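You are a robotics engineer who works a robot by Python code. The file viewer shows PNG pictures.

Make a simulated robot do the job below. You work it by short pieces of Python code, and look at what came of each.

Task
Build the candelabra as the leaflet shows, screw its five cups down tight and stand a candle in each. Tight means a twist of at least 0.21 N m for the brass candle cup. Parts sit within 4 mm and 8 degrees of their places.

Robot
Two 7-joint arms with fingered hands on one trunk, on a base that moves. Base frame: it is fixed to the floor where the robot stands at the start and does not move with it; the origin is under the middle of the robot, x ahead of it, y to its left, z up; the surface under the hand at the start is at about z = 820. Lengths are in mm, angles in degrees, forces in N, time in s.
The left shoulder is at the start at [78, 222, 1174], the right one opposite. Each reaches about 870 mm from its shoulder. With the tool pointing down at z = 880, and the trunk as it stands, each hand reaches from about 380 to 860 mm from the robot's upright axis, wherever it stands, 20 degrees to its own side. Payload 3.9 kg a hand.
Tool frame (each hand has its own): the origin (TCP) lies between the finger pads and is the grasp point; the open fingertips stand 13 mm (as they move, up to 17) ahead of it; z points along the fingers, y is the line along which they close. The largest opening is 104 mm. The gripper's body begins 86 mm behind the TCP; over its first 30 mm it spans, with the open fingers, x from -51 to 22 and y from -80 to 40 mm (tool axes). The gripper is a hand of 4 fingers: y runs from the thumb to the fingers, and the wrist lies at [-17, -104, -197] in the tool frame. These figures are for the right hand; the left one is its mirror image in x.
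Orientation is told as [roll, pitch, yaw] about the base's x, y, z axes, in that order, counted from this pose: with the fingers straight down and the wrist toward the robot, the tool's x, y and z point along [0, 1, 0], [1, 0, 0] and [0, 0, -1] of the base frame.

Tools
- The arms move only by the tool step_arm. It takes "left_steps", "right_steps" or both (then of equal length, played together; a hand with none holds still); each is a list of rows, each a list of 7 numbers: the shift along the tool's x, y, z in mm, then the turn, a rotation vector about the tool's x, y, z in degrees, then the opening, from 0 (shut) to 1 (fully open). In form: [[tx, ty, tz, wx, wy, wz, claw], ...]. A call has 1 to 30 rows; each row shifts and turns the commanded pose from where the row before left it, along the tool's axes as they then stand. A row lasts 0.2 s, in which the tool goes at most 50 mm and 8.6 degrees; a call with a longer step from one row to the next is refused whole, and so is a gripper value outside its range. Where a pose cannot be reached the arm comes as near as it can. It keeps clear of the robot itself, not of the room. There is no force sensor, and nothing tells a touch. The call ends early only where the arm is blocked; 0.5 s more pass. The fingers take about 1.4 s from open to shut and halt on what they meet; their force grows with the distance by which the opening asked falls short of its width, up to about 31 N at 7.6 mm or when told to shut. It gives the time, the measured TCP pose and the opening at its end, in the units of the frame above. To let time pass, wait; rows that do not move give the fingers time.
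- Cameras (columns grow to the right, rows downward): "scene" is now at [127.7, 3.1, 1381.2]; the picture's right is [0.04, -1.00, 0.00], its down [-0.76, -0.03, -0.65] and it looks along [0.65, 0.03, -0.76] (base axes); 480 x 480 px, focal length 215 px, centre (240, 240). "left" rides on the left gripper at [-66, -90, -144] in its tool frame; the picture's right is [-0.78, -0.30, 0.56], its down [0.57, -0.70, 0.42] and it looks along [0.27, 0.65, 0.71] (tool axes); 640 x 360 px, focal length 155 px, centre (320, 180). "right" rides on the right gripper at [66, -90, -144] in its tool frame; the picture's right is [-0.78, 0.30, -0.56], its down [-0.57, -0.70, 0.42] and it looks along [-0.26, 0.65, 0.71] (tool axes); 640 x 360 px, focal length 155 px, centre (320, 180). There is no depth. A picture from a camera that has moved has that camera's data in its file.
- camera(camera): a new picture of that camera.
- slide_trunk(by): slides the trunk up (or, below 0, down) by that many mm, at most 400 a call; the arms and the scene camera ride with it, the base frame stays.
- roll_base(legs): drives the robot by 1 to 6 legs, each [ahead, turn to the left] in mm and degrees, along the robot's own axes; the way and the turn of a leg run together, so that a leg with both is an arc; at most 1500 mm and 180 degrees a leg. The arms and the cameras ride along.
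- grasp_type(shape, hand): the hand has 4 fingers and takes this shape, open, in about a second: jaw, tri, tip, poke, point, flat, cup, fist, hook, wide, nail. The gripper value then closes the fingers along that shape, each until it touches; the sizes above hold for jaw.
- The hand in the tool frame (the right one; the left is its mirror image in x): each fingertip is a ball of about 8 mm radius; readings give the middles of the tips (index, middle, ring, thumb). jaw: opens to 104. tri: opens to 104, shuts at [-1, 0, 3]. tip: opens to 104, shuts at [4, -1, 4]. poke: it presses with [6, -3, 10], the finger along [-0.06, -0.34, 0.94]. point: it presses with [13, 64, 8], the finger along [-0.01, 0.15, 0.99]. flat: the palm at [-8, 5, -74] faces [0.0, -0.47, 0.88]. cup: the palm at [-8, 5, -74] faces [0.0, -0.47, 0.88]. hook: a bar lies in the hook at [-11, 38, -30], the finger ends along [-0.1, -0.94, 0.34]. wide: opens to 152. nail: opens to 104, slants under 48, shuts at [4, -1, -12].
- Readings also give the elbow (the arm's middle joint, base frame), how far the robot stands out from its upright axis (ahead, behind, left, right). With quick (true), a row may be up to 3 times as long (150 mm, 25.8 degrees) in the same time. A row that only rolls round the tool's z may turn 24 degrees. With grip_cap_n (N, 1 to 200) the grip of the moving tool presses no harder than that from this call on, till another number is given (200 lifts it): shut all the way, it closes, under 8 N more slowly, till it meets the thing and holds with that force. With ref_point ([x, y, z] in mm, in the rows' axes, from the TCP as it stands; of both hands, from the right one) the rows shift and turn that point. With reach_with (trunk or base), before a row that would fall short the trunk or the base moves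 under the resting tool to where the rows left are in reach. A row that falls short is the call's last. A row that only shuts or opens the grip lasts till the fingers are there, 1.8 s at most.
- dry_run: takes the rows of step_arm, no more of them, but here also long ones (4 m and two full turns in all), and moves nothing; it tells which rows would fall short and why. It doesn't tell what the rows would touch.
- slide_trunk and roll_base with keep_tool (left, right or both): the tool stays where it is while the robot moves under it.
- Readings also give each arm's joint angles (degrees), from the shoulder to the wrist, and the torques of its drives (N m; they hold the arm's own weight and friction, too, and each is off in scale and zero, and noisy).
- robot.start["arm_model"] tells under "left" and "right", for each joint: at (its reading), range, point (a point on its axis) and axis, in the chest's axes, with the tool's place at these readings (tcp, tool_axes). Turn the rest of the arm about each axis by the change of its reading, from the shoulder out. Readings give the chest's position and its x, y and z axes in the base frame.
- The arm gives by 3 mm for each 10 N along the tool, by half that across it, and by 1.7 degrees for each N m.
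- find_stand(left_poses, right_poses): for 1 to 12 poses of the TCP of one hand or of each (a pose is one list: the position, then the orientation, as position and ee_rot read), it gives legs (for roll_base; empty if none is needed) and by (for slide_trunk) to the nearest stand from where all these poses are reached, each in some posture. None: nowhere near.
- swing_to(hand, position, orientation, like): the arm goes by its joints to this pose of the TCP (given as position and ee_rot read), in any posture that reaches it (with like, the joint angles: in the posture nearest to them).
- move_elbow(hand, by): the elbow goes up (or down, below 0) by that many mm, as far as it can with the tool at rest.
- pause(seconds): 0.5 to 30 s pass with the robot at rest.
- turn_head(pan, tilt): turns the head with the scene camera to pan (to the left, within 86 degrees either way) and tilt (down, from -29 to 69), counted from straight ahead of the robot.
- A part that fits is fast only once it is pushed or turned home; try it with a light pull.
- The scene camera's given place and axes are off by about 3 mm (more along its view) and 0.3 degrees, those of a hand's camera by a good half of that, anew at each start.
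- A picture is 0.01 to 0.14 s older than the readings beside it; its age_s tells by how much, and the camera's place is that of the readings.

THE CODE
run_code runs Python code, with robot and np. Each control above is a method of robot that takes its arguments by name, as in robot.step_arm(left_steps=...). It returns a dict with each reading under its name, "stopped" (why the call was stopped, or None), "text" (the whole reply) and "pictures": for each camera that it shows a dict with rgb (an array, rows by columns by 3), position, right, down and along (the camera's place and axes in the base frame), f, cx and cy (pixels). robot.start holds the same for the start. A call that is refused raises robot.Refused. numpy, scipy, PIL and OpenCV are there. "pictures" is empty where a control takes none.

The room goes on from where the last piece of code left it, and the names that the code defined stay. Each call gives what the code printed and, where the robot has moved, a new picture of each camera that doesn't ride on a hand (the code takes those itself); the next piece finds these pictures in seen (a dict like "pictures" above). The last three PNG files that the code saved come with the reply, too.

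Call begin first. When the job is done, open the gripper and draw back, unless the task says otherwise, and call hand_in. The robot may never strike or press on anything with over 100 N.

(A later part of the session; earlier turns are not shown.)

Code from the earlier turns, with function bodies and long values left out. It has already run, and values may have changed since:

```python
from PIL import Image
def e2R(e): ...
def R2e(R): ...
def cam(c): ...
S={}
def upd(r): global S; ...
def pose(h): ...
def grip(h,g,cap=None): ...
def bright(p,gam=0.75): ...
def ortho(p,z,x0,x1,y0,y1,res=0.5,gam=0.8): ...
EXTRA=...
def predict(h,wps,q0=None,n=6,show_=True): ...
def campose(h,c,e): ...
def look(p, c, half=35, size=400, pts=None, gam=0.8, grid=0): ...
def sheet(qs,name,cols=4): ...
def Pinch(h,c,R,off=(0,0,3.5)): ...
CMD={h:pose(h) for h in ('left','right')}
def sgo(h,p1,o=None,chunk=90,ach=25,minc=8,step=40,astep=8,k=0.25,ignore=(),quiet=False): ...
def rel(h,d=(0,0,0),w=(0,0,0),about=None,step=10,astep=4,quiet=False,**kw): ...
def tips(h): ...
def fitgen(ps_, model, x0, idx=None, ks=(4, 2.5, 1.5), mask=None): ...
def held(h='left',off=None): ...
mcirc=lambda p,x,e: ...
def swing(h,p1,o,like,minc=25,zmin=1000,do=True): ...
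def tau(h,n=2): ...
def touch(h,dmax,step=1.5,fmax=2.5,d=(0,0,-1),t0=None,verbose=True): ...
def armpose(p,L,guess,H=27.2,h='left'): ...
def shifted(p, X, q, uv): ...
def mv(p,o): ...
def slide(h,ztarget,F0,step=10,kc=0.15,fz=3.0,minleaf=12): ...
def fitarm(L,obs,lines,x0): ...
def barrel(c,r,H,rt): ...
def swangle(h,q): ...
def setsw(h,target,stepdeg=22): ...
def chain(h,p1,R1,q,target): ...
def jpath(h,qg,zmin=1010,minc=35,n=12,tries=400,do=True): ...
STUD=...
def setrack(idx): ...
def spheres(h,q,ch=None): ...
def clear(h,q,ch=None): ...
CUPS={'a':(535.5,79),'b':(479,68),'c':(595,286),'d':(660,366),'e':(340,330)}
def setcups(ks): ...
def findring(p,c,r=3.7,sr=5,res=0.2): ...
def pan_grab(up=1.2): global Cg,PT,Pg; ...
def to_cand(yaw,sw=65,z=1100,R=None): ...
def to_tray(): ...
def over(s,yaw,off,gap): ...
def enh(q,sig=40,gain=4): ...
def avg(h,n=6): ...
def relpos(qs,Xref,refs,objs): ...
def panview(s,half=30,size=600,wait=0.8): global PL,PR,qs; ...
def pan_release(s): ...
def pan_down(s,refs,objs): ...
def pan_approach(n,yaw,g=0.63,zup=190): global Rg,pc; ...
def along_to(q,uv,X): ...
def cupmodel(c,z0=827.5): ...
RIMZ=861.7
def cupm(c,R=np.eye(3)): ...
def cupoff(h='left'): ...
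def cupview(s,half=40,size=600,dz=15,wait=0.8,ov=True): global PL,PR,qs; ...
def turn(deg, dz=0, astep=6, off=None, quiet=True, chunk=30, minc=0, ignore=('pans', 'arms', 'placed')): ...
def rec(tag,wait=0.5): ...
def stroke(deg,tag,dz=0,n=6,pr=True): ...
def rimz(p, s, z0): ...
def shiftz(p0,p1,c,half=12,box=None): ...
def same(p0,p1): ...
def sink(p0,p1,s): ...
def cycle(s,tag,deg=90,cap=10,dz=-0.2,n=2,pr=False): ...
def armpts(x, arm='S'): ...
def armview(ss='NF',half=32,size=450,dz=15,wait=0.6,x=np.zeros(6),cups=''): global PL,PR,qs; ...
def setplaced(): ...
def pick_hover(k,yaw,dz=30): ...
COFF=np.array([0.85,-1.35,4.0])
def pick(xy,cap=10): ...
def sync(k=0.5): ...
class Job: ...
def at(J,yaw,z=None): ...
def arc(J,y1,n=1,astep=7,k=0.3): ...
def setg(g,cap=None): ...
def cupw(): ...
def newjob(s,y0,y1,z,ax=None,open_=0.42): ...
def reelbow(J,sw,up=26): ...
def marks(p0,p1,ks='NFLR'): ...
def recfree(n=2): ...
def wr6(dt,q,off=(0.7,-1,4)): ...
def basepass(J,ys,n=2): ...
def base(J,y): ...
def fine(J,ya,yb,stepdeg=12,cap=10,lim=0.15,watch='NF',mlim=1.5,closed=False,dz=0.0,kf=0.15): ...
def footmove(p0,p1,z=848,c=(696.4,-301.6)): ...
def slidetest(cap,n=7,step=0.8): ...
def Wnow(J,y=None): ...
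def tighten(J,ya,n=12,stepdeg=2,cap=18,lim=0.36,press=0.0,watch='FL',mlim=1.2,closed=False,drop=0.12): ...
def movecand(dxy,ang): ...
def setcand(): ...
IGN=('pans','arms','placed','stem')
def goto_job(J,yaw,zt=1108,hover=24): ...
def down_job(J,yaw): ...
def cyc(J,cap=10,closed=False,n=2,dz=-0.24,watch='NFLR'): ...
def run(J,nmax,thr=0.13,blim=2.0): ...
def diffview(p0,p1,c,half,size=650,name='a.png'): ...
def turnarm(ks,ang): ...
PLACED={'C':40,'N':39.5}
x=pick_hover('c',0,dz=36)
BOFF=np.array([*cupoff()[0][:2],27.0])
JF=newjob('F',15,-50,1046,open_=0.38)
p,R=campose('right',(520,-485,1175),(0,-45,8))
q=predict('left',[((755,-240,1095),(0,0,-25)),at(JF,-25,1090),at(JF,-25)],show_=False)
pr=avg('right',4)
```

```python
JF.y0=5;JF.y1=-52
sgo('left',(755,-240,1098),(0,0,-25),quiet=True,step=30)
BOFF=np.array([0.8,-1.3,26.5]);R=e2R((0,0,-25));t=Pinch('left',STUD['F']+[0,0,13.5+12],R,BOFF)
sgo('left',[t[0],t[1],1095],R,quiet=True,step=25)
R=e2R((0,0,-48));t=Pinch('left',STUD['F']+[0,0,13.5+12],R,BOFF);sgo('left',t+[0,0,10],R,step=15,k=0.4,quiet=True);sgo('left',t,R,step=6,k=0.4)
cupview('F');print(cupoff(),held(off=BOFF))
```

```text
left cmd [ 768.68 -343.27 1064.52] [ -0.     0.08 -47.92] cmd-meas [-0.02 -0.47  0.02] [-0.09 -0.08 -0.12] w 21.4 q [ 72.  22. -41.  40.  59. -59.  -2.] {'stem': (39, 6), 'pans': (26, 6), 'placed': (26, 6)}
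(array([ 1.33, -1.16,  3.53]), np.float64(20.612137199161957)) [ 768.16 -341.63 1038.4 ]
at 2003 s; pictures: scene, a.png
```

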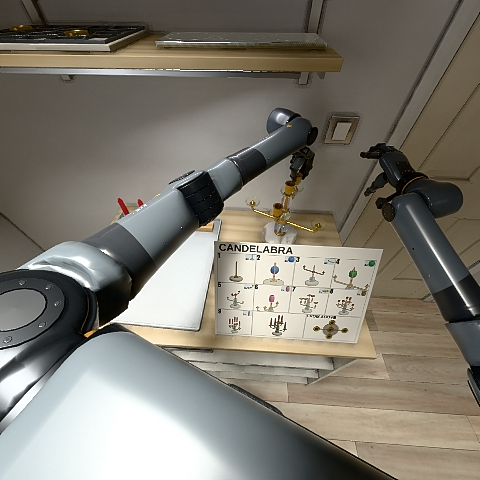

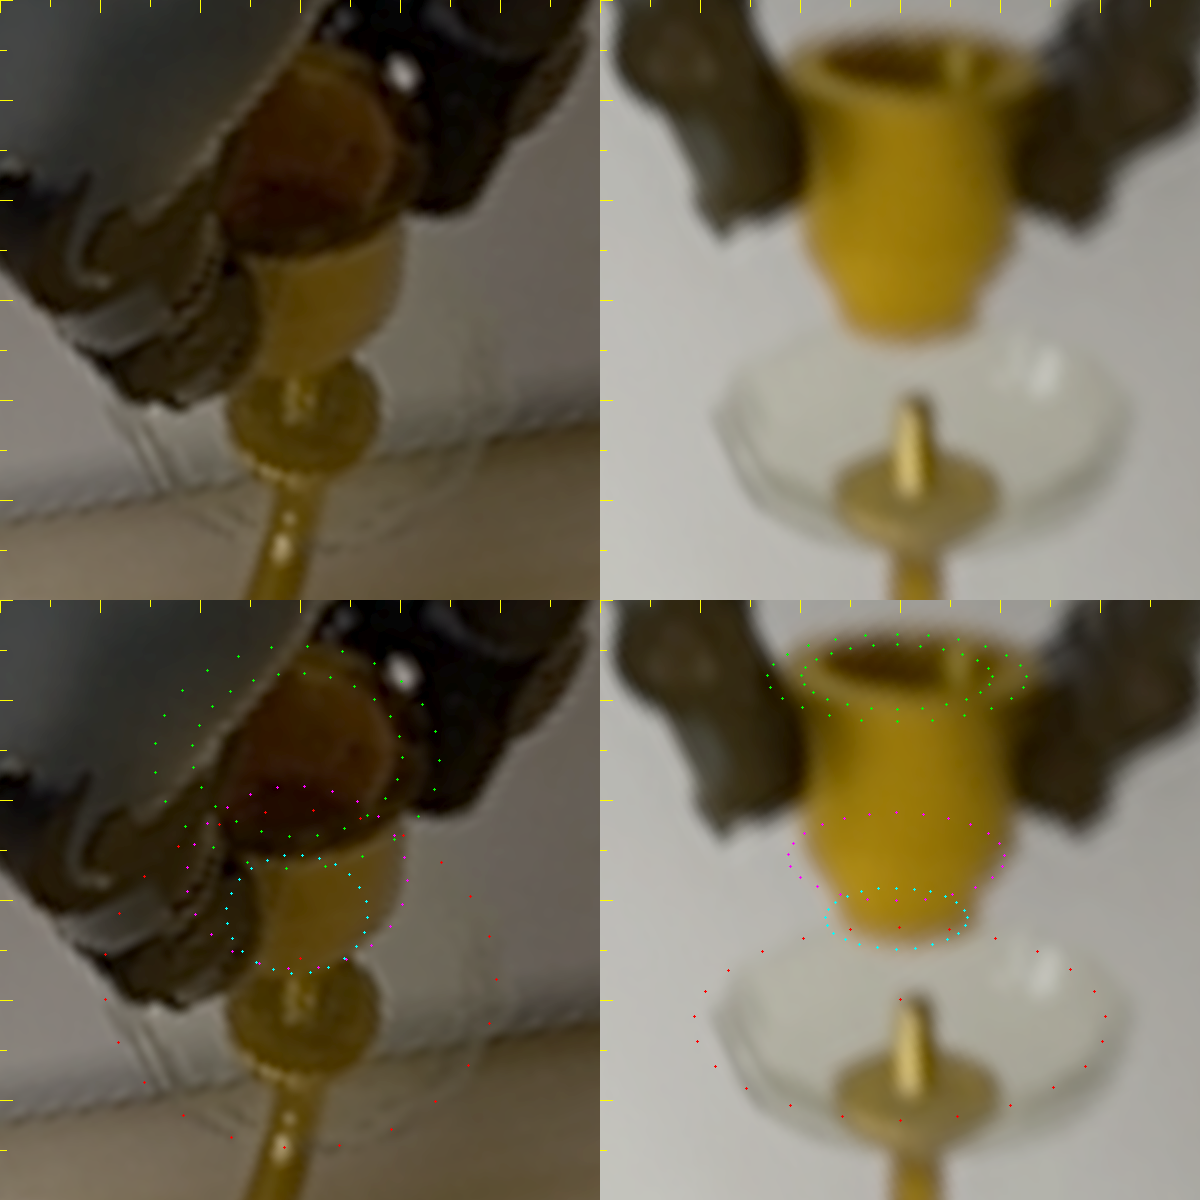

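```python
rel('left',(0.2,-1.1,-8.5),step=4)
print('tip z',STUD['F'][2]+13.5+BOFF[2])
hit,t0=touch('left',12,step=1.0,fmax=2.0)
print(hit,S['left_fingertips'],held(off=BOFF),cupw());cupview('F',dz=8)
```

```text
left cmd [ 768.88 -344.37 1056.02] [ -0.     0.08 -47.92] cmd-meas [-0.92 -0.77 -0.48] [-0.09 -0.08 -0.12] w 21.4 q [ 72.  21. -41.  39.  59. -58.  -3.] {'stem': (37, 6), 'arms': (34, 6), 'pans': (20, 6), 'placed': (28, 6)}
tip z 1052.5366026878542
  z 1055.0 1055.8 F [-0.23  0.04 -0.01]
  z 1054.0 1053.6 F [-0.12  0.09 -0.09]
  z 1053.0 1053.6 F [-0.29  0.18  0.34]
  z 1052.0 1051.3 F [-0.18  0.34  0.18]
  z 1051.0 1051.3 F [-0.2   0.05  0.19]
  z 1050.0 1049.9 F [-0.05  0.12  0.11]
  z 1049.0 1048.9 F [-0.18  0.09  0.03]
  z 1048.0 1048.3 F [-0.72  0.75  0.56]
  z 1047.0 1046.6 F [-1.86  0.87 -0.89]
  z 1046.0 1046.4 F [-1.52  1.    0.78]
  z 1045.0 1046.1 F [-0.59  0.75  3.2 ]
True [[-8.3, 15.6, 4.1], [11.3, 16.2, 3.2], [29.9, -5.2, -65.2], [-0.4, -21.7, 2.6]] [ 769.86 -342.13 1019.6 ] (array([ 770.56, -341.06]), array([ 2.04, -1.7 ]), np.float64(20.15120632361517))
at 2022 s; pictures: scene, a.png
```

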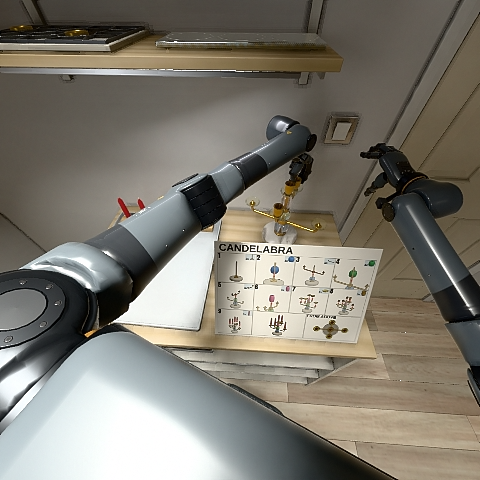

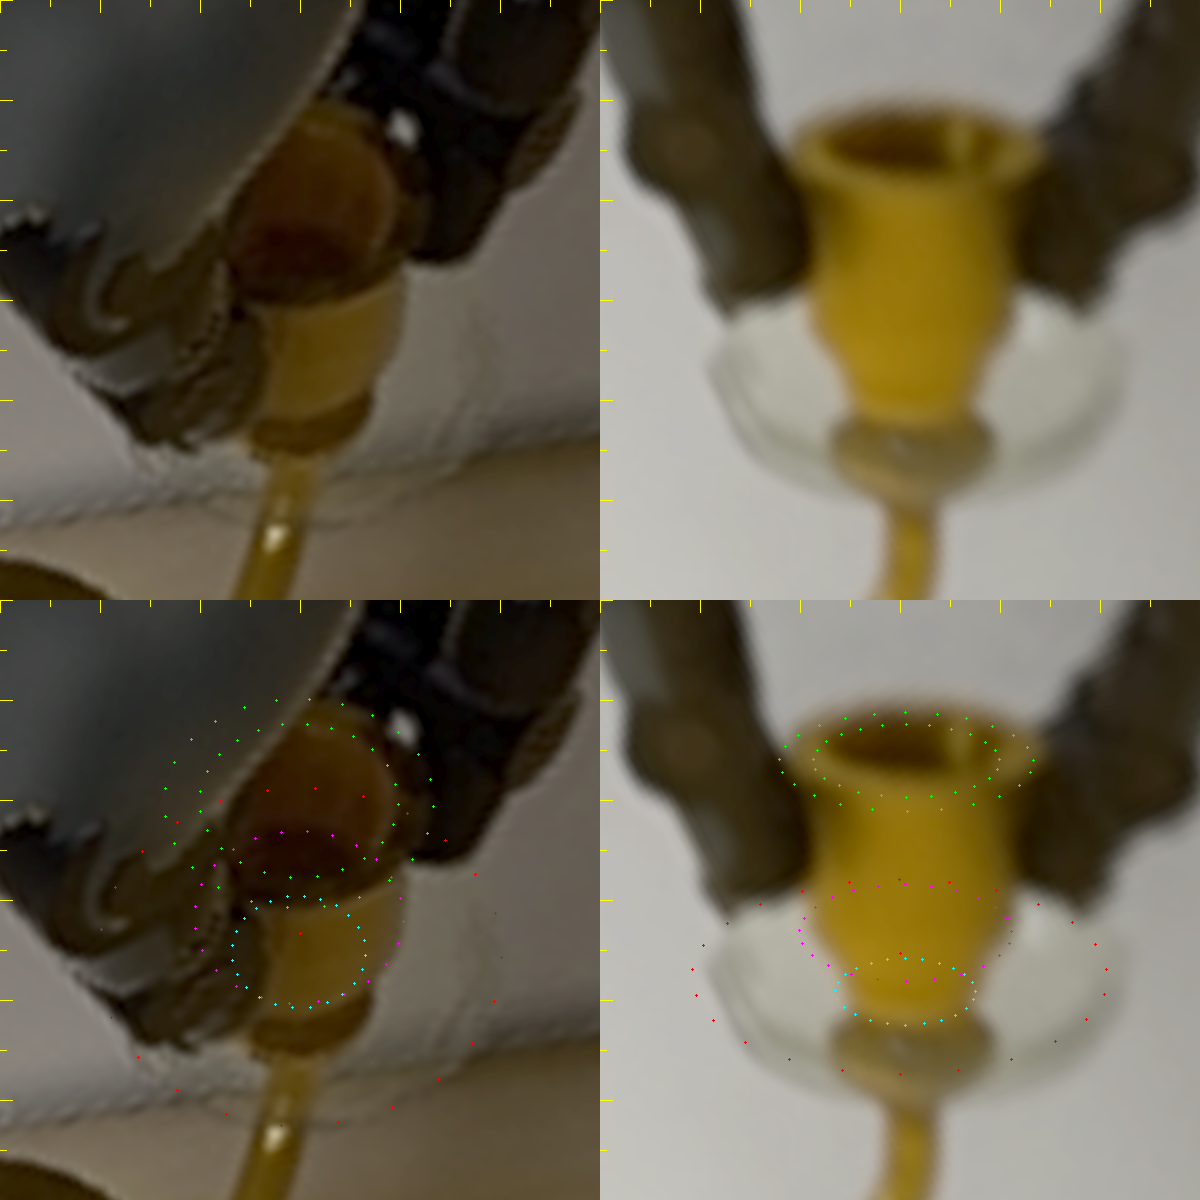

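```python
def meas2(J):
    p0=J.pics[0];p1=same(p0,J.pics[-1]);S_=STUD[J.s]+[1,-0.5,0];out={}
    for nm,c,hf in (('cup',S_+[0,0,J.zc],J.hc),('base',S_+[0,0,J.zb],J.hb),('C',STUD['C']+[0,0,-35],22)):
        try: out[nm]=shiftz(p0,p1,c,hf)[:2]
        except Exception: out[nm]=(0,0)
    return out
def first_stroke(J,zc):
    CMD['left']=(np.array([*(0.5*(pose('left')[0][:2]+CMD['left'][0][:2])),CMD['left'][0][2]]),CMD['left'][1])
    J.z=zc+0.8;arc(J,J.y0,3,astep=6,k=0.15);J.z=zc-0.7;arc(J,J.y0,1,k=0);upd(robot.pause(seconds=0.5));print(cupw())
    J.z-=0.15;arc(J,J.y1,3,astep=5,k=0.1);upd(robot.pause(seconds=0.5));print(cupw());J.z=zc-0.2
    setg(J.open);J.n+=1
JF.ax=np.array([769.3,-342.4]);JF.meas=meas2
first_stroke(JF,1046.2)
basepass(JF,[-52,-41,-30,-18,-7,5],n=2);JF.pics.append(avg('right',5))
for i in range(3): m=cyc(JF,dz=-0.16)
sheet([look(same(JF.pics[0],p),STUD['F']+[-20,10,20],70,600,gam=0.7) for p in (JF.pics[0],JF.pics[-1])]+[look(avg('left',3),STUD['F']+[-30,15,35],70,600,gam=0.6)],'a.png',3)
```

```text
(array([ 769.91, -342.55]), array([-2.18, -2.09]), np.float64(20.784107536589723))
(array([ 767.87, -343.21]), array([-1.71, -1.33]), np.float64(19.979077499606085))
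F 2 Mz [(-0.02, 0.02), (0.04, -0.09)] F [[-0.6, -2.7, -1.4], [-2.6, -0.8, -1.1]] ax [ 767.8 -343.5] off [[-0.8, -1.7], [-0.8, -1.6]] sw 41 {'cup': (0.72, 0.08), 'base': (-0.28, -0.3), 'C': (-0.06, -0.03)}
F 3 Mz [(-0.0, 0.07), (0.02, 0.03)] F [[0.4, -0.6, -2.2], [-1.4, -0.7, -1.2]] ax [ 769.2 -342.4] off [[0.0, -0.7], [0.7, -0.6]] sw 41 {'cup': (0.74, -0.05), 'base': (-0.5, -0.36), 'C': (-0.02, 0.03)}
F 4 Mz [(0.13, 0.02), (-0.13, 0.03)] F [[-0.3, -0.2, 0.2], [-2.7, 0.8, 1.6]] ax [ 767.2 -342.7] off [[0.5, -2.6], [-0.7, -1.8]] sw 44 {'cup': (0.06, 0.16), 'base': (-0.52, -0.49), 'C': (-0.01, 0.18)}
at 2075 s; pictures: scene, a.png
```

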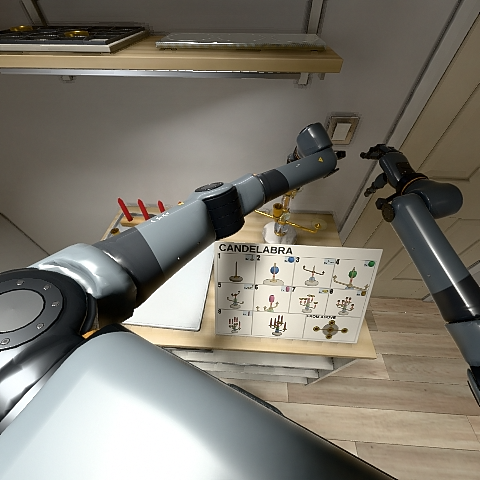

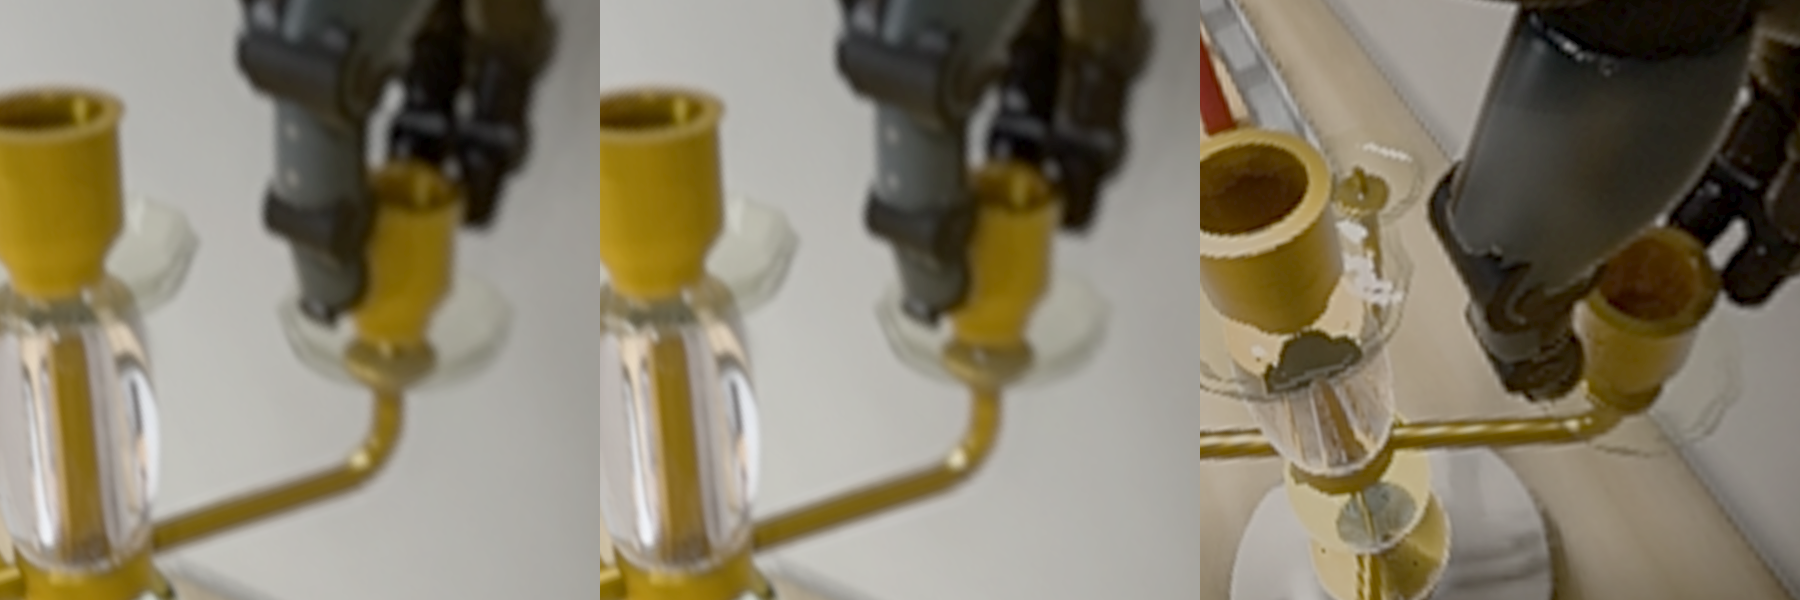

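```python
JF.ax=np.array([768.5,-342.8]);JF.off=np.array([1.0,-1.4])
def run(J,nmax,thr=0.14,blim=2.2,dz=-0.24,n=2):
    for i in range(nmax):
        m=cyc(J,dz=dz,n=n)
        b=J.meas(J)['base']
        if m[-1].mean()<-thr: print('seating?');return True
        if np.abs(b).max()>blim: print('base moved');return False
    return False
run(JF,10,dz=-0.16,n=1)
sheet([look(same(JF.pics[0],p),STUD['F']+[-20,10,20],70,600,gam=0.7) for p in (JF.pics[0],JF.pics[-1])],'a.png',2)
```

```text
F 5 Mz [(-0.02, -0.01)] F [[-4.4, 1.0, -1.2]] ax [ 769.8 -341.2] off [[1.8, -2.9], [1.8, -2.2]] sw 43 {'cup': (0.15, 0.29), 'base': (-0.54, -0.44), 'C': (-0.05, 0.1)}
F 6 Mz [(-0.12, -0.01)] F [[-2.4, -0.8, -0.1]] ax [ 768.7 -341.5] off [[-0.1, -1.3], [1.8, -1.9]] sw 45 {'cup': (1.5, 0.32), 'base': (-0.54, -0.4), 'C': (-0.1, 0.02)}
F 7 Mz [(-0.08, 0.05)] F [[-1.8, -0.1, 0.6]] ax [ 769.4 -341.3] off [[3.5, -1.5], [3.2, -1.1]] sw 44 {'cup': (0.86, 0.73), 'base': (-0.66, -0.49), 'C': (-0.15, -0.02)}
F 8 Mz [(-0.05, -0.08)] F [[1.3, -2.5, 1.4]] ax [ 769.4 -342.5] off [[-0.0, 1.0], [1.6, 0.6]] sw 47 {'cup': (1.05, 0.51), 'base': (-0.5, -0.45), 'C': (0.01, 0.08)}
F 9 Mz [(0.0, 0.04)] F [[-0.7, -0.8, 1.1]] ax [ 768.6 -342.8] off [[0.0, -2.0], [2.6, -2.4]] sw 49 {'cup': (0.9, 1.01), 'base': (-0.54, -0.37), 'C': (-0.12, 0.01)}
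F 10 Mz [(-0.13, -0.08)] F [[-1.0, -2.2, 1.3]] ax [ 769.2 -343.8] off [[0.4, -0.4], [0.5, -0.3]] sw 48 {'cup': (0.54, 1.1), 'base': (-0.59, -0.44), 'C': (-0.17, -0.02)}
F 11 Mz [(-0.12, -0.02)] F [[1.2, -2.3, 0.1]] ax [ 767.8 -341.8] off [[2.1, -0.5], [1.5, -0.6]] sw 49 {'cup': (1.12, 0.93), 'base': (-0.6, -0.42), 'C': (-0.1, -0.03)}
F 12 Mz [(0.02, -0.05)] F [[-0.9, -1.9, 2.3]] ax [ 768.6 -343.9] off [[0.5, -1.0], [-0.5, -2.0]] sw 49 {'cup': (0.42, 1.19), 'base': (-0.4, -0.29), 'C': (-0.02, 0.11)}
F 13 Mz [(-0.12, -0.07)] F [[-2.0, 0.3, -1.7]] ax [ 769.1 -343. ] off [[-1.1, -1.1], [-1.0, -1.1]] sw 52 {'cup': (0.74, 1.6), 'base': (-0.45, -0.32), 'C': (-0.0, 0.12)}
F 14 Mz [(-0.01, 0.01)] F [[-2.2, 0.2, 1.0]] ax [ 767.6 -342.8] off [[0.9, -2.0], [1.2, -1.0]] sw 49 {'cup': (1.11, 1.57), 'base': (-0.29, -0.3), 'C': (0.09, 0.22)}
at 2164 s; pictures: scene, a.png
```

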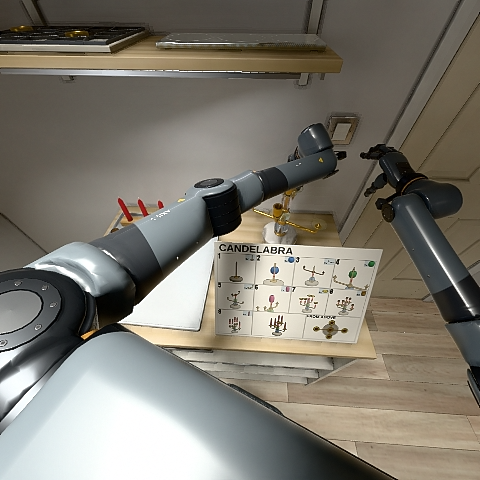

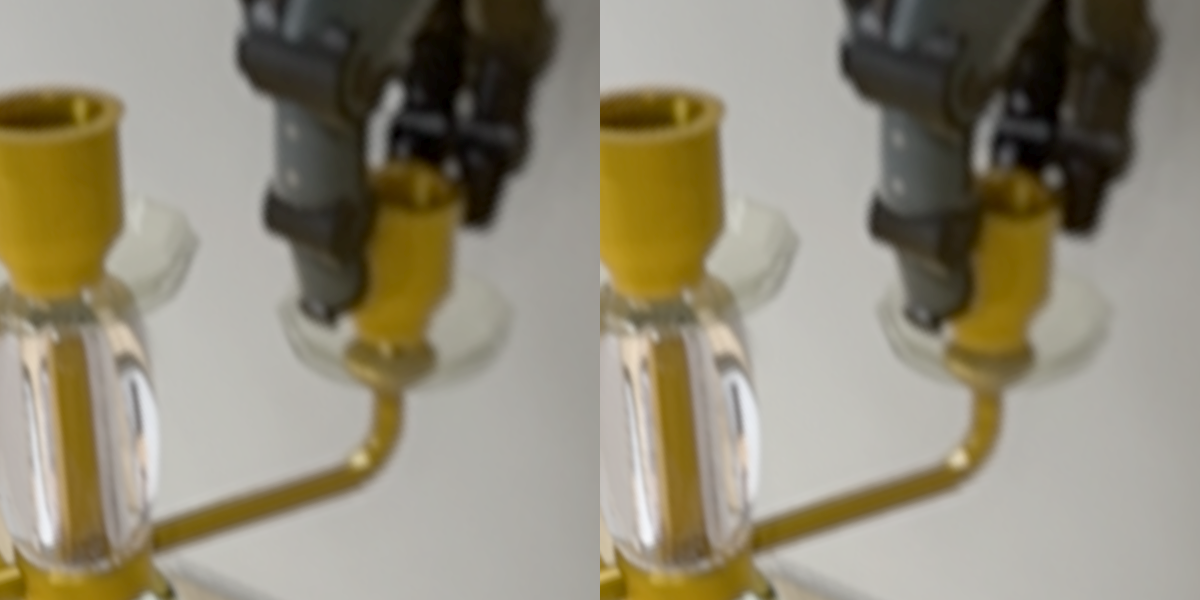

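```python
run(JF,10,dz=-0.16,n=1,thr=0.15)
sheet([look(same(JF.pics[0],p),STUD['F']+[-20,10,20],70,600,gam=0.7) for p in (JF.pics[0],JF.pics[-1])],'a.png',2)
```

```text
F 15 Mz [(0.02, 0.04)] F [[0.4, -0.3, -0.2]] ax [ 769.6 -343.5] off [[1.2, 0.0], [1.2, 0.0]] sw 54 {'cup': (-0.01, 1.89), 'base': (-0.58, -0.5), 'C': (-0.06, 0.05)}
F 16 Mz [(-0.01, -0.07)] F [[-3.3, -1.3, 1.4]] ax [ 768.6 -343.9] off [[-1.2, -1.7], [-0.5, -2.3]] sw 52 {'cup': (1.25, 2.19), 'base': (-0.15, -0.15), 'C': (0.04, 0.17)}
F 17 Mz [(-0.08, -0.02)] F [[-4.1, 0.7, 0.7]] ax [ 768.8 -342.5] off [[1.1, -2.8], [1.1, -2.3]] sw 55 {'cup': (0.67, 2.02), 'base': (-0.41, -0.29), 'C': (-0.16, -0.03)}
F 18 Mz [(-0.02, -0.18)] F [[-1.7, -0.2, -1.0]] ax [ 769.8 -343. ] off [[-0.3, -0.7], [1.0, -0.8]] sw 53 {'cup': (1.69, 2.44), 'base': (-0.42, -0.31), 'C': (-0.04, 0.07)}
F 19 Mz [(-0.03, 0.0)] F [[-2.3, 1.3, 0.2]] ax [ 768.5 -344.1] off [[0.3, -2.2], [0.1, -1.6]] sw 57 {'cup': (0.26, 2.62), 'base': (-0.32, -0.3), 'C': (0.04, 0.2)}
F 20 Mz [(-0.16, -0.03)] F [[-3.9, 1.0, 0.3]] ax [ 768.3 -341.6] off [[1.2, -2.0], [0.0, -2.2]] sw 57 {'cup': (0.89, 2.54), 'base': (-0.45, -0.28), 'C': (-0.01, 0.16)}
F 21 Mz [(0.03, -0.03)] F [[-0.4, 0.1, -1.3]] ax [ 768.4 -343.8] off [[-0.1, -1.4], [0.2, -1.1]] sw 59 {'cup': (1.0, 3.03), 'base': (-0.37, -0.19), 'C': (0.04, 0.23)}
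F 22 Mz [(-0.12, -0.07)] F [[-1.1, 0.4, 0.3]] ax [ 769.2 -343.4] off [[1.4, -0.2], [1.4, -0.2]] sw 57 {'cup': (0.76, 2.95), 'base': (-0.6, -0.33), 'C': (-0.14, 0.0)}
F 23 Mz [(-0.11, -0.04)] F [[1.3, 0.0, -0.9]] ax [ 768.7 -343.5] off [[0.0, -0.4], [0.0, -0.4]] sw 61 {'cup': (0.53, 3.17), 'base': (-0.56, -0.32), 'C': (-0.07, 0.04)}
F 24 Mz [(-0.05, -0.01)] F [[-0.7, 0.7, 0.1]] ax [ 767.7 -341.6] off [[1.7, -1.4], [1.8, -1.1]] sw 61 {'cup': (0.89, 3.27), 'base': (-0.45, -0.22), 'C': (0.02, 0.23)}
at 2254 s; pictures: scene, a.png
```

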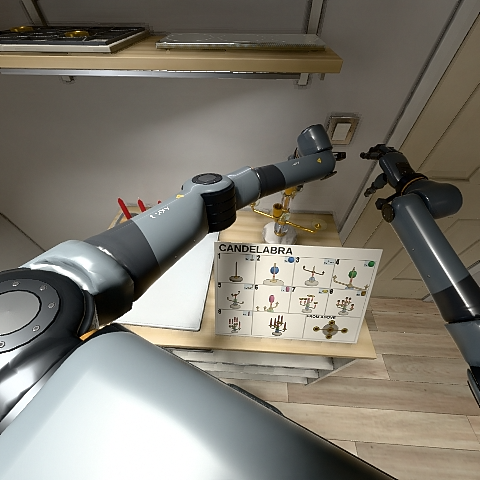

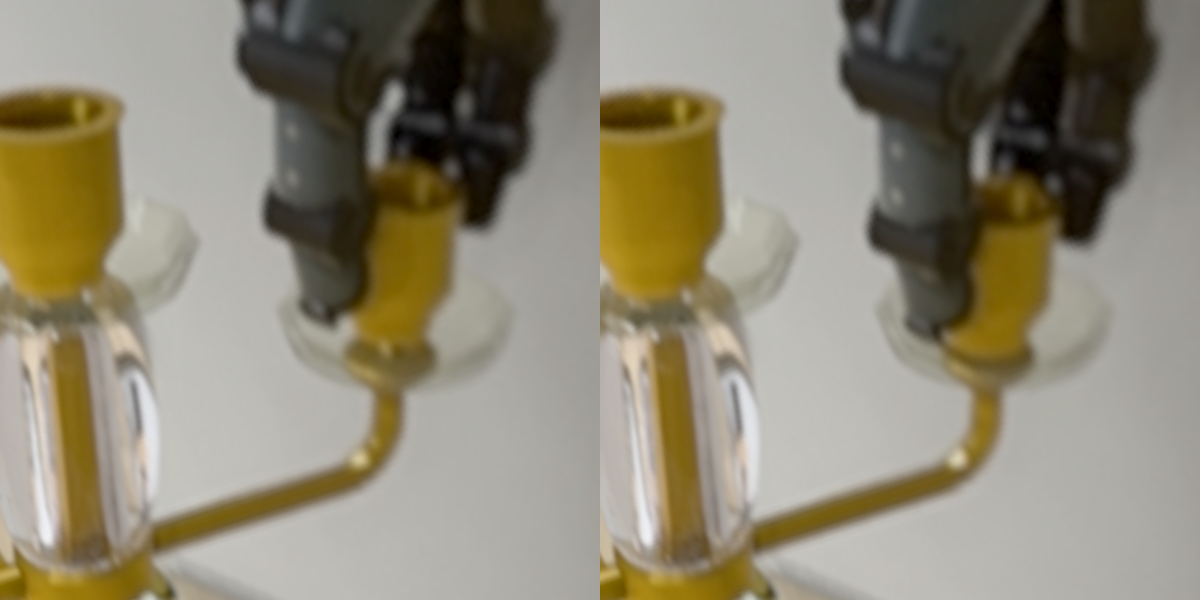

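```python
JF.ax=np.array([768.7,-343.0]);JF.off=np.array([1.5,-1.2])
basepass(JF,[-10,-25,-40,-52,-33,-18,5],n=3)
def approach(J,nmax,step=14,cap=14,lim=0.16,watch='R',dz=-0.15):
    for i in range(nmax):
        o=fine(J,J.y0,J.y1,stepdeg=step,cap=cap,lim=lim,watch=watch,kf=0.0,dz=dz,mlim=2.0);setg(J.open)
        if o[-1].get('stop'): return True
        print('--')
    return False
approach(JF,4)
```

```text
-9 F [0.7, 0.3, 1.9] Mz -0.01 [[-8.5, 17.5], [11.6, 18.3], [-0.6, -21.0]] {'R': (0.3, 0.13)}
-24 F [1.3, 0.2, 0.0] Mz -0.01 [[-8.5, 17.5], [11.6, 18.3], [-0.6, -21.5]] {'R': (0.53, 0.15)}
-38 F [1.3, -0.4, 1.8] Mz -0.0 [[-8.5, 17.5], [11.6, 18.3], [-0.6, -21.5]] {'R': (0.31, 0.17)}
-52 F [1.6, -0.9, 0.2] Mz -0.07 [[-8.5, 17.5], [11.6, 18.3], [-0.6, -21.5]] {'R': (0.51, 0.2)}
--
-9 F [3.6, -1.2, 1.2] Mz -0.06 [[-8.2, 16.4], [11.5, 17.1], [-1.1, -21.1]] {'R': (0.62, 0.14)}
-24 F [4.0, -1.9, 0.1] Mz -0.1 [[-8.2, 16.4], [11.5, 17.1], [0.8, -20.8]] {'R': (0.51, 0.19)}
-38 F [2.8, -1.6, 0.9] Mz -0.15 [[-8.2, 16.4], [11.5, 17.1], [0.8, -20.8]] {'R': (0.12, 0.17)}
-52 F [3.1, -2.0, 0.9] Mz -0.15 [[-7.9, 18.0], [11.0, 16.5], [0.0, -21.6]] {'R': (-0.13, 0.17)}
--
-9 F [-1.8, 0.5, 1.6] Mz -0.17 [[-7.8, 17.3], [11.3, 17.1], [-2.1, -22.5]] {'R': (-0.65, 0.07)}
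stop
at 2308 s; pictures: scene
```

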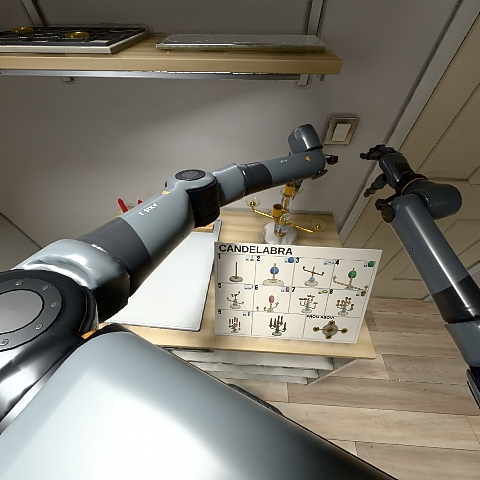

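```python
JF.off=np.array([3.5,-1.2]);JF.z=1042.8
pF0=avg('right',5)
o=tighten(JF,4,n=14,stepdeg=4,cap=27,press=1.5,lim=0.33,drop=0.13,watch='RF',mlim=3.0)
```

```text
start [-0.67, 1.12, -3.27, 0.0, -0.0, 0.08] [ 769.1 -343.6] [ 3.4 -0.8]
0 Ftool [0.1, 0.7, 0.7] Mz -0.12 -0.08 [[-8.1, 15.8], [10.8, 18.0], [-0.8, -20.4]] {'R': (0.12, 0.09), 'F': (0.3, 0.27)}
-4 Ftool [-0.3, 0.9, 0.4] Mz -0.21 -0.14 [[-8.1, 15.8], [10.9, 17.0], [-1.9, -20.2]] {'R': (-0.02, 0.13), 'F': (0.44, 0.45)}
-8 Ftool [0.5, 1.3, 0.1] Mz -0.21 -0.14 [[-8.1, 15.8], [10.7, 16.9], [-1.3, -20.5]] {'R': (-0.19, 0.06), 'F': (0.35, 0.62)}
-12 Ftool [2.3, 0.1, 0.2] Mz -0.2 -0.17 [[-8.1, 15.8], [10.7, 18.3], [1.1, -20.4]] {'R': (-0.37, -0.0), 'F': (-0.1, 0.44)}
-16 Ftool [2.3, -0.1, 0.9] Mz -0.26 -0.18 [[-8.1, 15.8], [10.7, 18.3], [0.5, -19.8]] {'R': (-0.34, 0.0), 'F': (0.03, 0.41)}
-20 Ftool [2.1, 0.1, 0.9] Mz -0.27 -0.22 [[-8.1, 15.8], [11.0, 16.5], [0.5, -19.8]] {'R': (-0.3, 0.03), 'F': (0.14, 0.24)}
-24 Ftool [0.9, 0.8, 0.6] Mz -0.3 -0.23 [[-8.5, 15.8], [10.8, 17.3], [-0.8, -19.6]] {'R': (-0.31, 0.09), 'F': (0.61, 0.45)}
-28 Ftool [2.3, 1.0, 0.9] Mz -0.21 -0.23 [[-8.5, 15.8], [10.8, 17.3], [0.0, -20.4]] {'R': (-0.48, 0.01), 'F': (0.38, 0.25)}
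-32 Ftool [2.1, 0.2, 0.3] Mz -0.3 -0.26 [[-8.5, 15.8], [10.8, 17.3], [0.0, -20.4]] {'R': (-0.58, -0.0), 'F': (0.41, 0.3)}
-36 Ftool [2.1, -0.1, 0.3] Mz -0.38 -0.25 [[-8.5, 15.8], [10.8, 17.3], [0.0, -20.4]] {'R': (-0.67, -0.01), 'F': (0.44, 0.33)}
-40 Ftool [2.5, 0.7, 0.2] Mz -0.35 -0.29 [[-8.5, 15.8], [10.8, 17.3], [1.1, -19.9]] {'R': (-0.71, 0.01), 'F': (0.55, 0.51)}
-44 Ftool [2.7, -0.0, 0.4] Mz -0.41 -0.33 [[-8.1, 16.5], [10.8, 17.3], [1.1, -19.9]] {'R': (-0.73, -0.04), 'F': (0.44, 0.35)}
-48 Ftool [1.7, 1.5, 0.0] Mz -0.4 -0.34 [[-8.1, 16.5], [10.8, 17.3], [0.8, -21.5]] {'R': (-0.53, 0.14), 'F': (1.12, 0.9)}
reached
at 2336 s; pictures: scene
```

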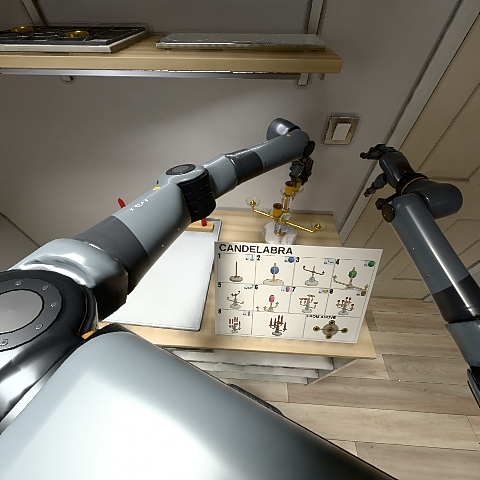

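```python
def zerocheck(J):
    tl=tau('left',3);setg(J.open);t=tau('left',3);q=np.array(S['left_joint angles'],float)
    print('loaded-open',wr6(tl-t,q)[0].round(2).tolist(),'open-base',wr6(t-base(J,R2e(CMD['left'][1])[2]),q)[0].round(2).tolist())
zerocheck(JF)
print(marks(JF.pics[0],avg('right',5),'FRL'))
JF.off=np.array([1.0,-1.2]);arc(JF,-48,1,k=0.4)
p,R=CMD['left'];sgo('left',[p[0],p[1],1068],R,step=10,minc=0,quiet=True,ignore=IGN)
sgo('left',[p[0],p[1]+3,1100],(0,0,-25),step=15,minc=3,quiet=True)
PLACED['F']=39.5;setcand()
sgo('left',(755,-240,1102),(0,0,-25),quiet=True,step=30)
to_tray();setcups('e');grip('left',0.5,10)
sgo('left',(610,290,960),(0,0,20),quiet=True);upd(robot.pause(seconds=0.6));p=avg('left',4)
ps=cam('scene')
Image.fromarray(bright(p,0.7)).resize((1280,720),Image.BICUBIC).save('a.png')
```

```text
loaded-open [2.22, -0.7, -0.14, 0.01, -0.01, -0.31] open-base [0.14, 0.16, 0.12, -0.02, 0.02, -0.02]
{'F': (0.39, 0.94), 'R': (-0.83, 0.12), 'L': (0.41, 0.59)}
swivel 49.4 [ 34.  48. -21. 108.  41. -84.  34.]
swivel 53.6 [ -8.  54.  10. 125.  36. -81.  41.]
left w 50.8 [[-9.6, 32.7, 3.1], [11.5, 34.1, 3.9], [30.5, -7.6, -53.9], [-0.7, -34.9, 2.7]]
at 2360 s; pictures: scene, a.png
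```

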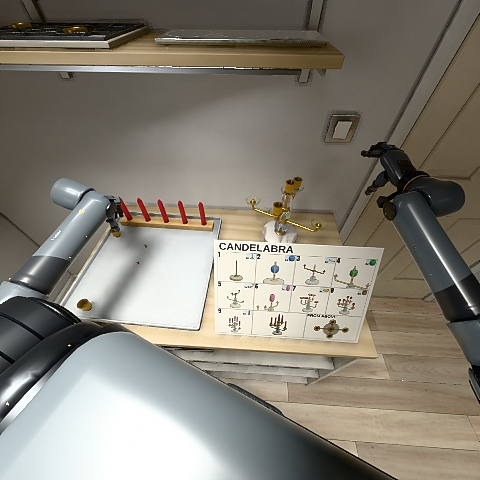

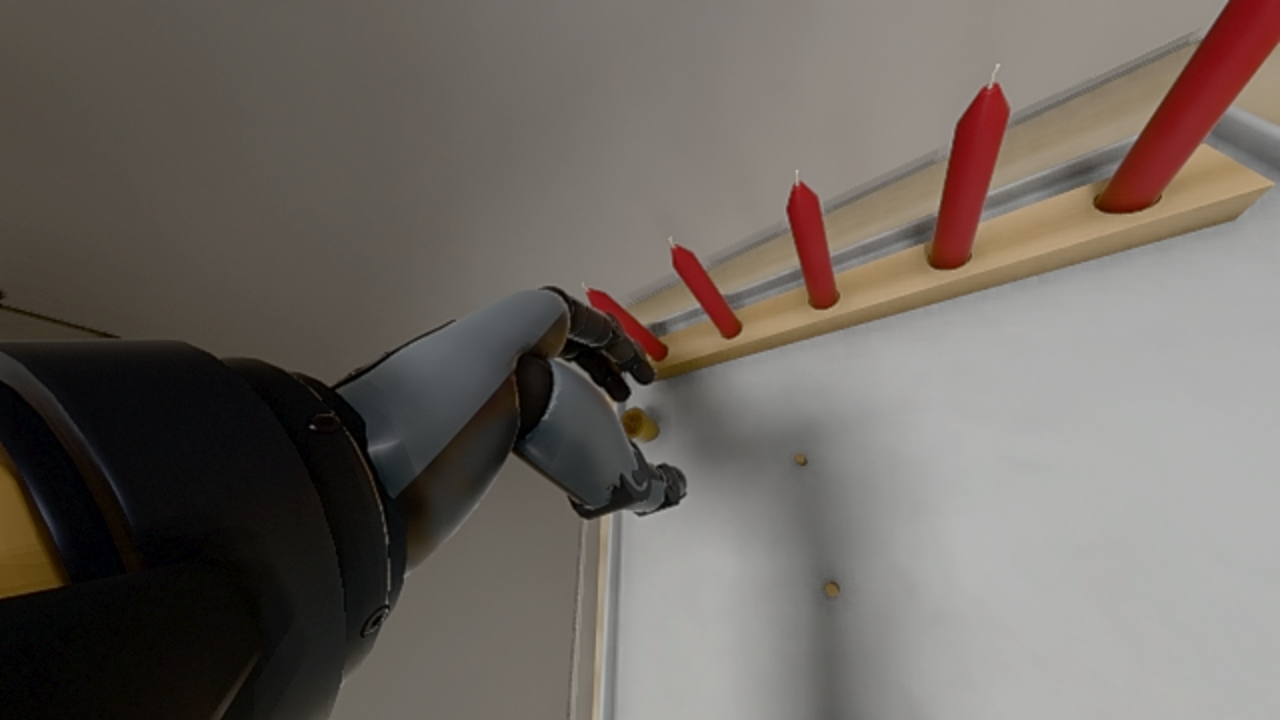

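```python
p1=p;sgo('left',(635,345,950),(0,0,60),quiet=True);upd(robot.pause(seconds=0.6));p2=avg('left',4)
Image.fromarray(np.hstack([ortho(p1,845,560,780,280,460,0.3,0.7),ortho(p2,845,560,780,280,460,0.3,0.7)])).save('b.png')
x=fitgen([p1,p2],mcirc,[*CUPS['d'],862.5,16.5],[0,1],ks=(3,2,1.5,1));print(x)
sheet([look(p_,x[:3],45,500,cupm(x[:3])) for p_ in (p1,p2)],'a.png',2)
for yaw in (45,60,75):
    R=e2R((0,0,yaw));t=Pinch('left',[*x[:2],RIMZ-12],R,COFF);print(yaw);predict('left',[(t+[0,0,90],R),(t+[0,0,30],R),(t,R)])
```

```text
[655.08 365.14 862.5   16.5 ]
45
   [656.64 365.5  943.7 ] True [ -1.  52.  16.  77.  22. -68.  51.] {'rack': (46, 6)}
   [656.64 365.5  883.7 ] True [  0.  48.  12.  69.  19. -60.  52.] {'rack': (29, 6)}
   [656.64 365.5  853.7 ] True [  2.  47.  10.  64.  17. -55.  53.] {'rack': (15, 6)}
60
   [656.5  365.89 943.7 ] True [  4.  50.  14.  73.  14. -76.  65.] {'rack': (55, 6)}
   [656.5  365.89 883.7 ] True [  5.  47.  10.  66.  11. -68.  67.] {'rack': (34, 6)}
   [656.5  365.89 853.7 ] True [  6.  46.   8.  61.  10. -63.  68.] {'rack': (23, 6)}
75
   [656.25 366.23 943.7 ] True [ 10.  49.  12.  68.   8. -83.  77.] {}
   [656.25 366.23 883.7 ] True [ 11.  46.   8.  60.   7. -75.  80.] {'rack': (42, 6)}
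   [656.25 366.23 853.7 ] True [ 13.  45.   6.  54.   6. -71.  81.] {'rack': (21, 5)}
at 2363 s; pictures: scene, b.png, a.png
```

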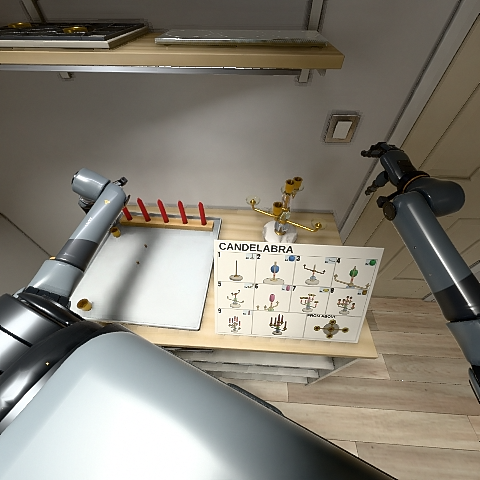

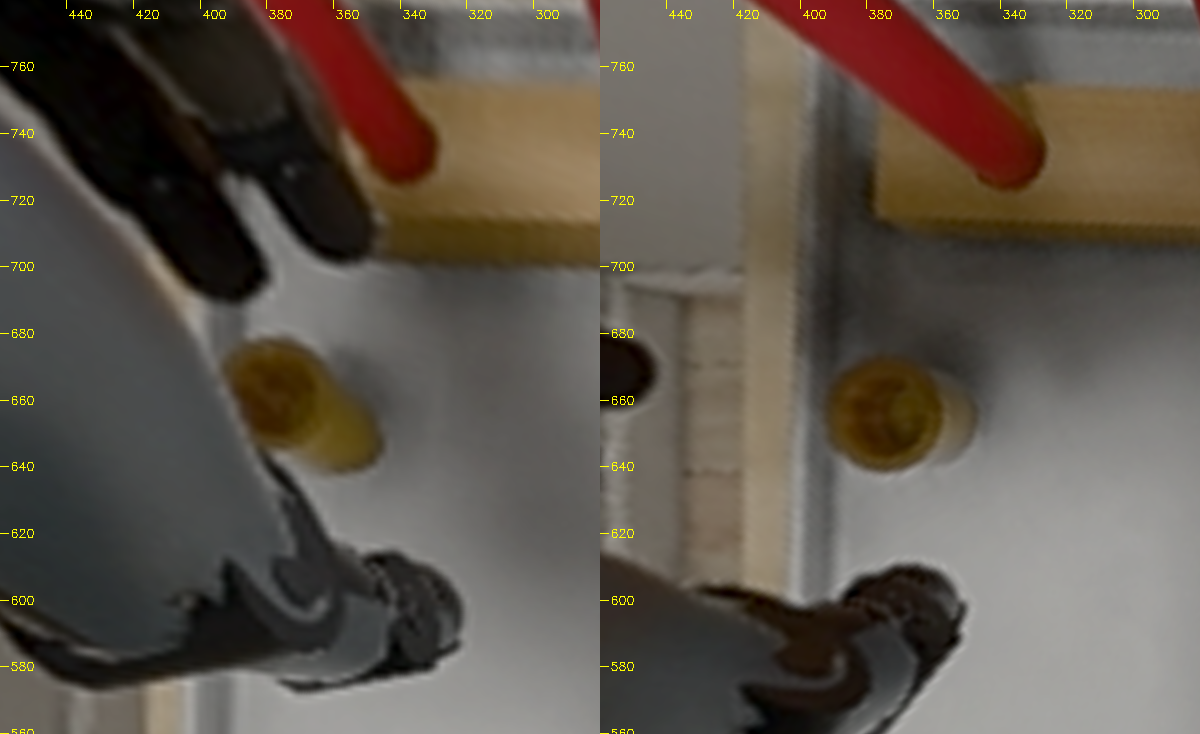

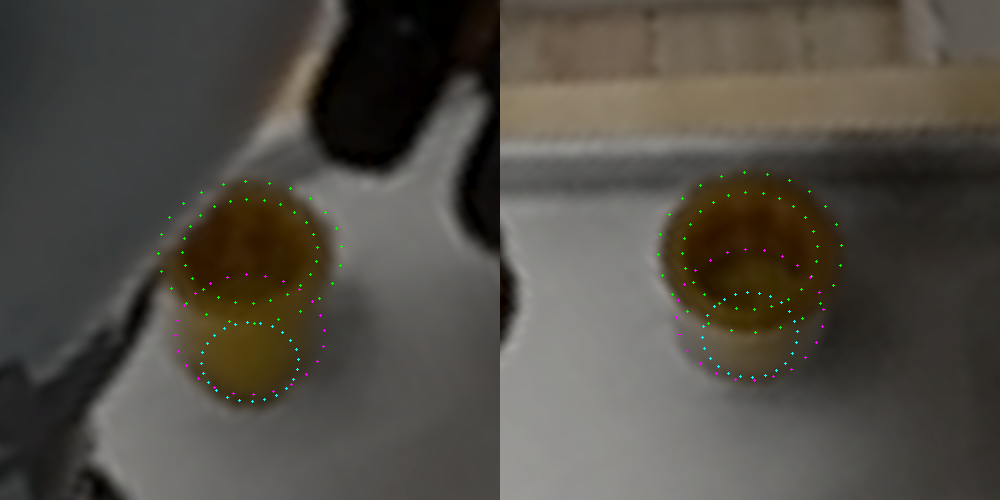

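```python
CUPS['d']=(655.0,365.2);EXTRA['rim']=[((560,402,832),(760,405,832),7)];setg(0.45)
R=e2R((0,0,28));t=Pinch('left',[*CUPS['d'],RIMZ-12],R,COFF);predict('left',[(t+[0,0,90],R),(t+[0,0,30],R),(t,R)])
x=pick_hover('d',28,dz=30)
```

```text
[656.59 365.08 943.7 ] True [ -5.  54.  18.  78.  34. -60.  32.] {'rack': (33, 6)}
   [656.59 365.08 883.7 ] True [ -3.  51.  14.  70.  31. -52.  32.] {'rack': (26, 6), 'rim': (34, 6)}
   [656.59 365.08 853.7 ] True [ -1.  49.  12.  65.  30. -48.  31.] {'rack': (12, 6), 'rim': (7, 6)}
left cmd [656.51 365.69 882.94] [-0.04 -0.04 27.88] cmd-meas [ 0.11 -0.91  1.14] [0.03 0.08 0.18] w 46.5 q [ -3.  51.  14.  70.  32. -52.  32.] {'rack': (25, 6), 'rim': (33, 6)}
[655.05 366.72 861.7   16.5 ] tool pt [654.62 366.82 877.8 ]
at 2367 s; pictures: scene, a.png
```

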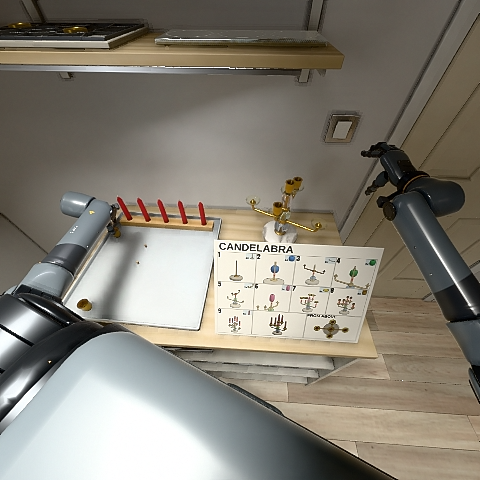

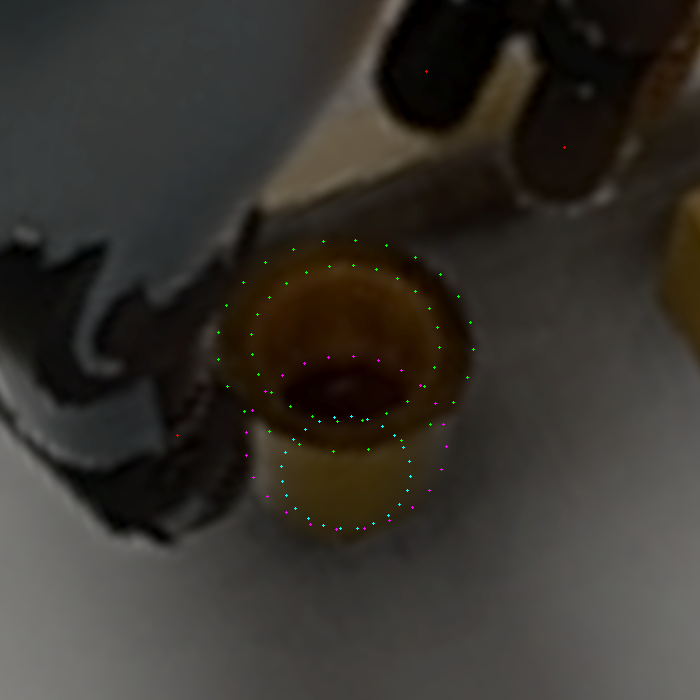

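```python
pick((654.8,365.6))
sgo('left',(620,340,950),None,quiet=True,step=25)
to_cand(-40,68,z=1100)
turnarm('LR',-0.5);turnarm('NF',-0.3);setcand()
JR=newjob('R',0,-80,STUD['R'][2]+33.5,open_=0.42);JR.off=np.array([1.0,-1.2]);JR.meas=meas2
q=predict('left',[((600,-260,1110),(0,0,-55)),((615,-390,1100),(0,0,-62)),at(JR,-62,1060),at(JR,-62)])
predict('left',[at(JR,y) for y in (-45,-30,-15,0,10)],q0=q)
predict('left',[at(JR,y) for y in (-72,-80,-88)],q0=q)
```

```text
left w 23.3 [[-8.6, 18.7, 4.4], [10.9, 17.9, 4.6], [30.3, -7.3, -57.3], [0.2, -20.9, 3.4]]
22.2 (array([ 0.89, -0.22,  4.13]), np.float64(20.695410650533393))
swivel 66.1 [ 39.  62. -30. 107.  60. -70.  24.]
   [ 600. -260. 1110.] True [ 47.  54. -36. 110.  61. -73.  21.] {'shelf': (24, 3), 'placed': (42, 6)}
   [ 615. -390. 1100.] True [ 62.  34. -46.  87.  59. -70.  14.] {'shelf': (24, 3), 'pans': (53, 6), 'placed': (42, 6)}
   [ 639.13 -421.88 1060.  ] True [ 65.  27. -49.  73.  59. -63.  10.] {'shelf': (38, 3), 'other': (58, 4)}
   [ 639.13 -421.88  987.06] True [ 60.  24. -53.  68.  56. -56.   8.] {'leaf': (32, 1), 'stem': (58, 4), 'arms': (23, 6), 'pans': (7, 6), 'placed': (40, 4), 'other': (56, 6)}
   [ 639.59 -421.9   987.06] True [ 58.  23. -54.  71.  41. -60.  32.] {'leaf': (20, 1), 'arms': (23, 6), 'pans': (7, 6), 'placed': (42, 4), 'other': (44, 5)}
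   [ 639.99 -421.81  987.06] True [ 58.  20. -55.  71.  30. -66.  50.] {'leaf': (14, 1), 'arms': (23, 6), 'pans': (8, 6), 'placed': (55, 4), 'other': (18, 5)}
   [ 640.35 -421.62  987.06] True [ 59.  16. -55.  67.  24. -74.  64.] {'leaf': (13, 1), 'arms': (23, 6), 'pans': (7, 6), 'other': (2, 5)}
   [ 640.65 -421.35  987.06] True [ 61.  11. -55.  61.  20. -81.  77.] {'leaf': (13, 1), 'arms': (23, 6), 'pans': (7, 6), 'placed': (58, 4), 'other': (1, 3)}
   [ 640.8  -421.12  987.06] True [ 63.   7. -55.  55.  19. -85.  85.] {'leaf': (14, 1), 'stem': (58, 6), 'arms': (23, 6), 'pans': (7, 6), 'placed': (57, 4), 'other': (-16, 3)}
   [ 638.87 -421.8   987.06] True [ 62.  24. -51.  64.  66. -56.  -8.] {'leaf': (34, 1), 'stem': (53, 4), 'arms': (23, 6), 'pans': (8, 6), 'placed': (31, 3), 'other': (59, 4)}
   [ 638.67 -421.7   987.06] True [ 64.  22. -50.  59.  73. -58. -21.] {'leaf': (44, 1), 'stem': (49, 4), 'arms': (23, 6), 'pans': (7, 6), 'placed': (25, 3), 'other': (57, 4)}
   [ 638.49 -421.58  987.06] True [ 66.  20. -48.  53.  79. -61. -34.] {'leaf': (52, 1), 'stem': (46, 3), 'arms': (23, 6), 'pans': (7, 6), 'placed': (21, 3), 'other': (55, 4)}
at 2384 s; pictures: scene, b.png
```

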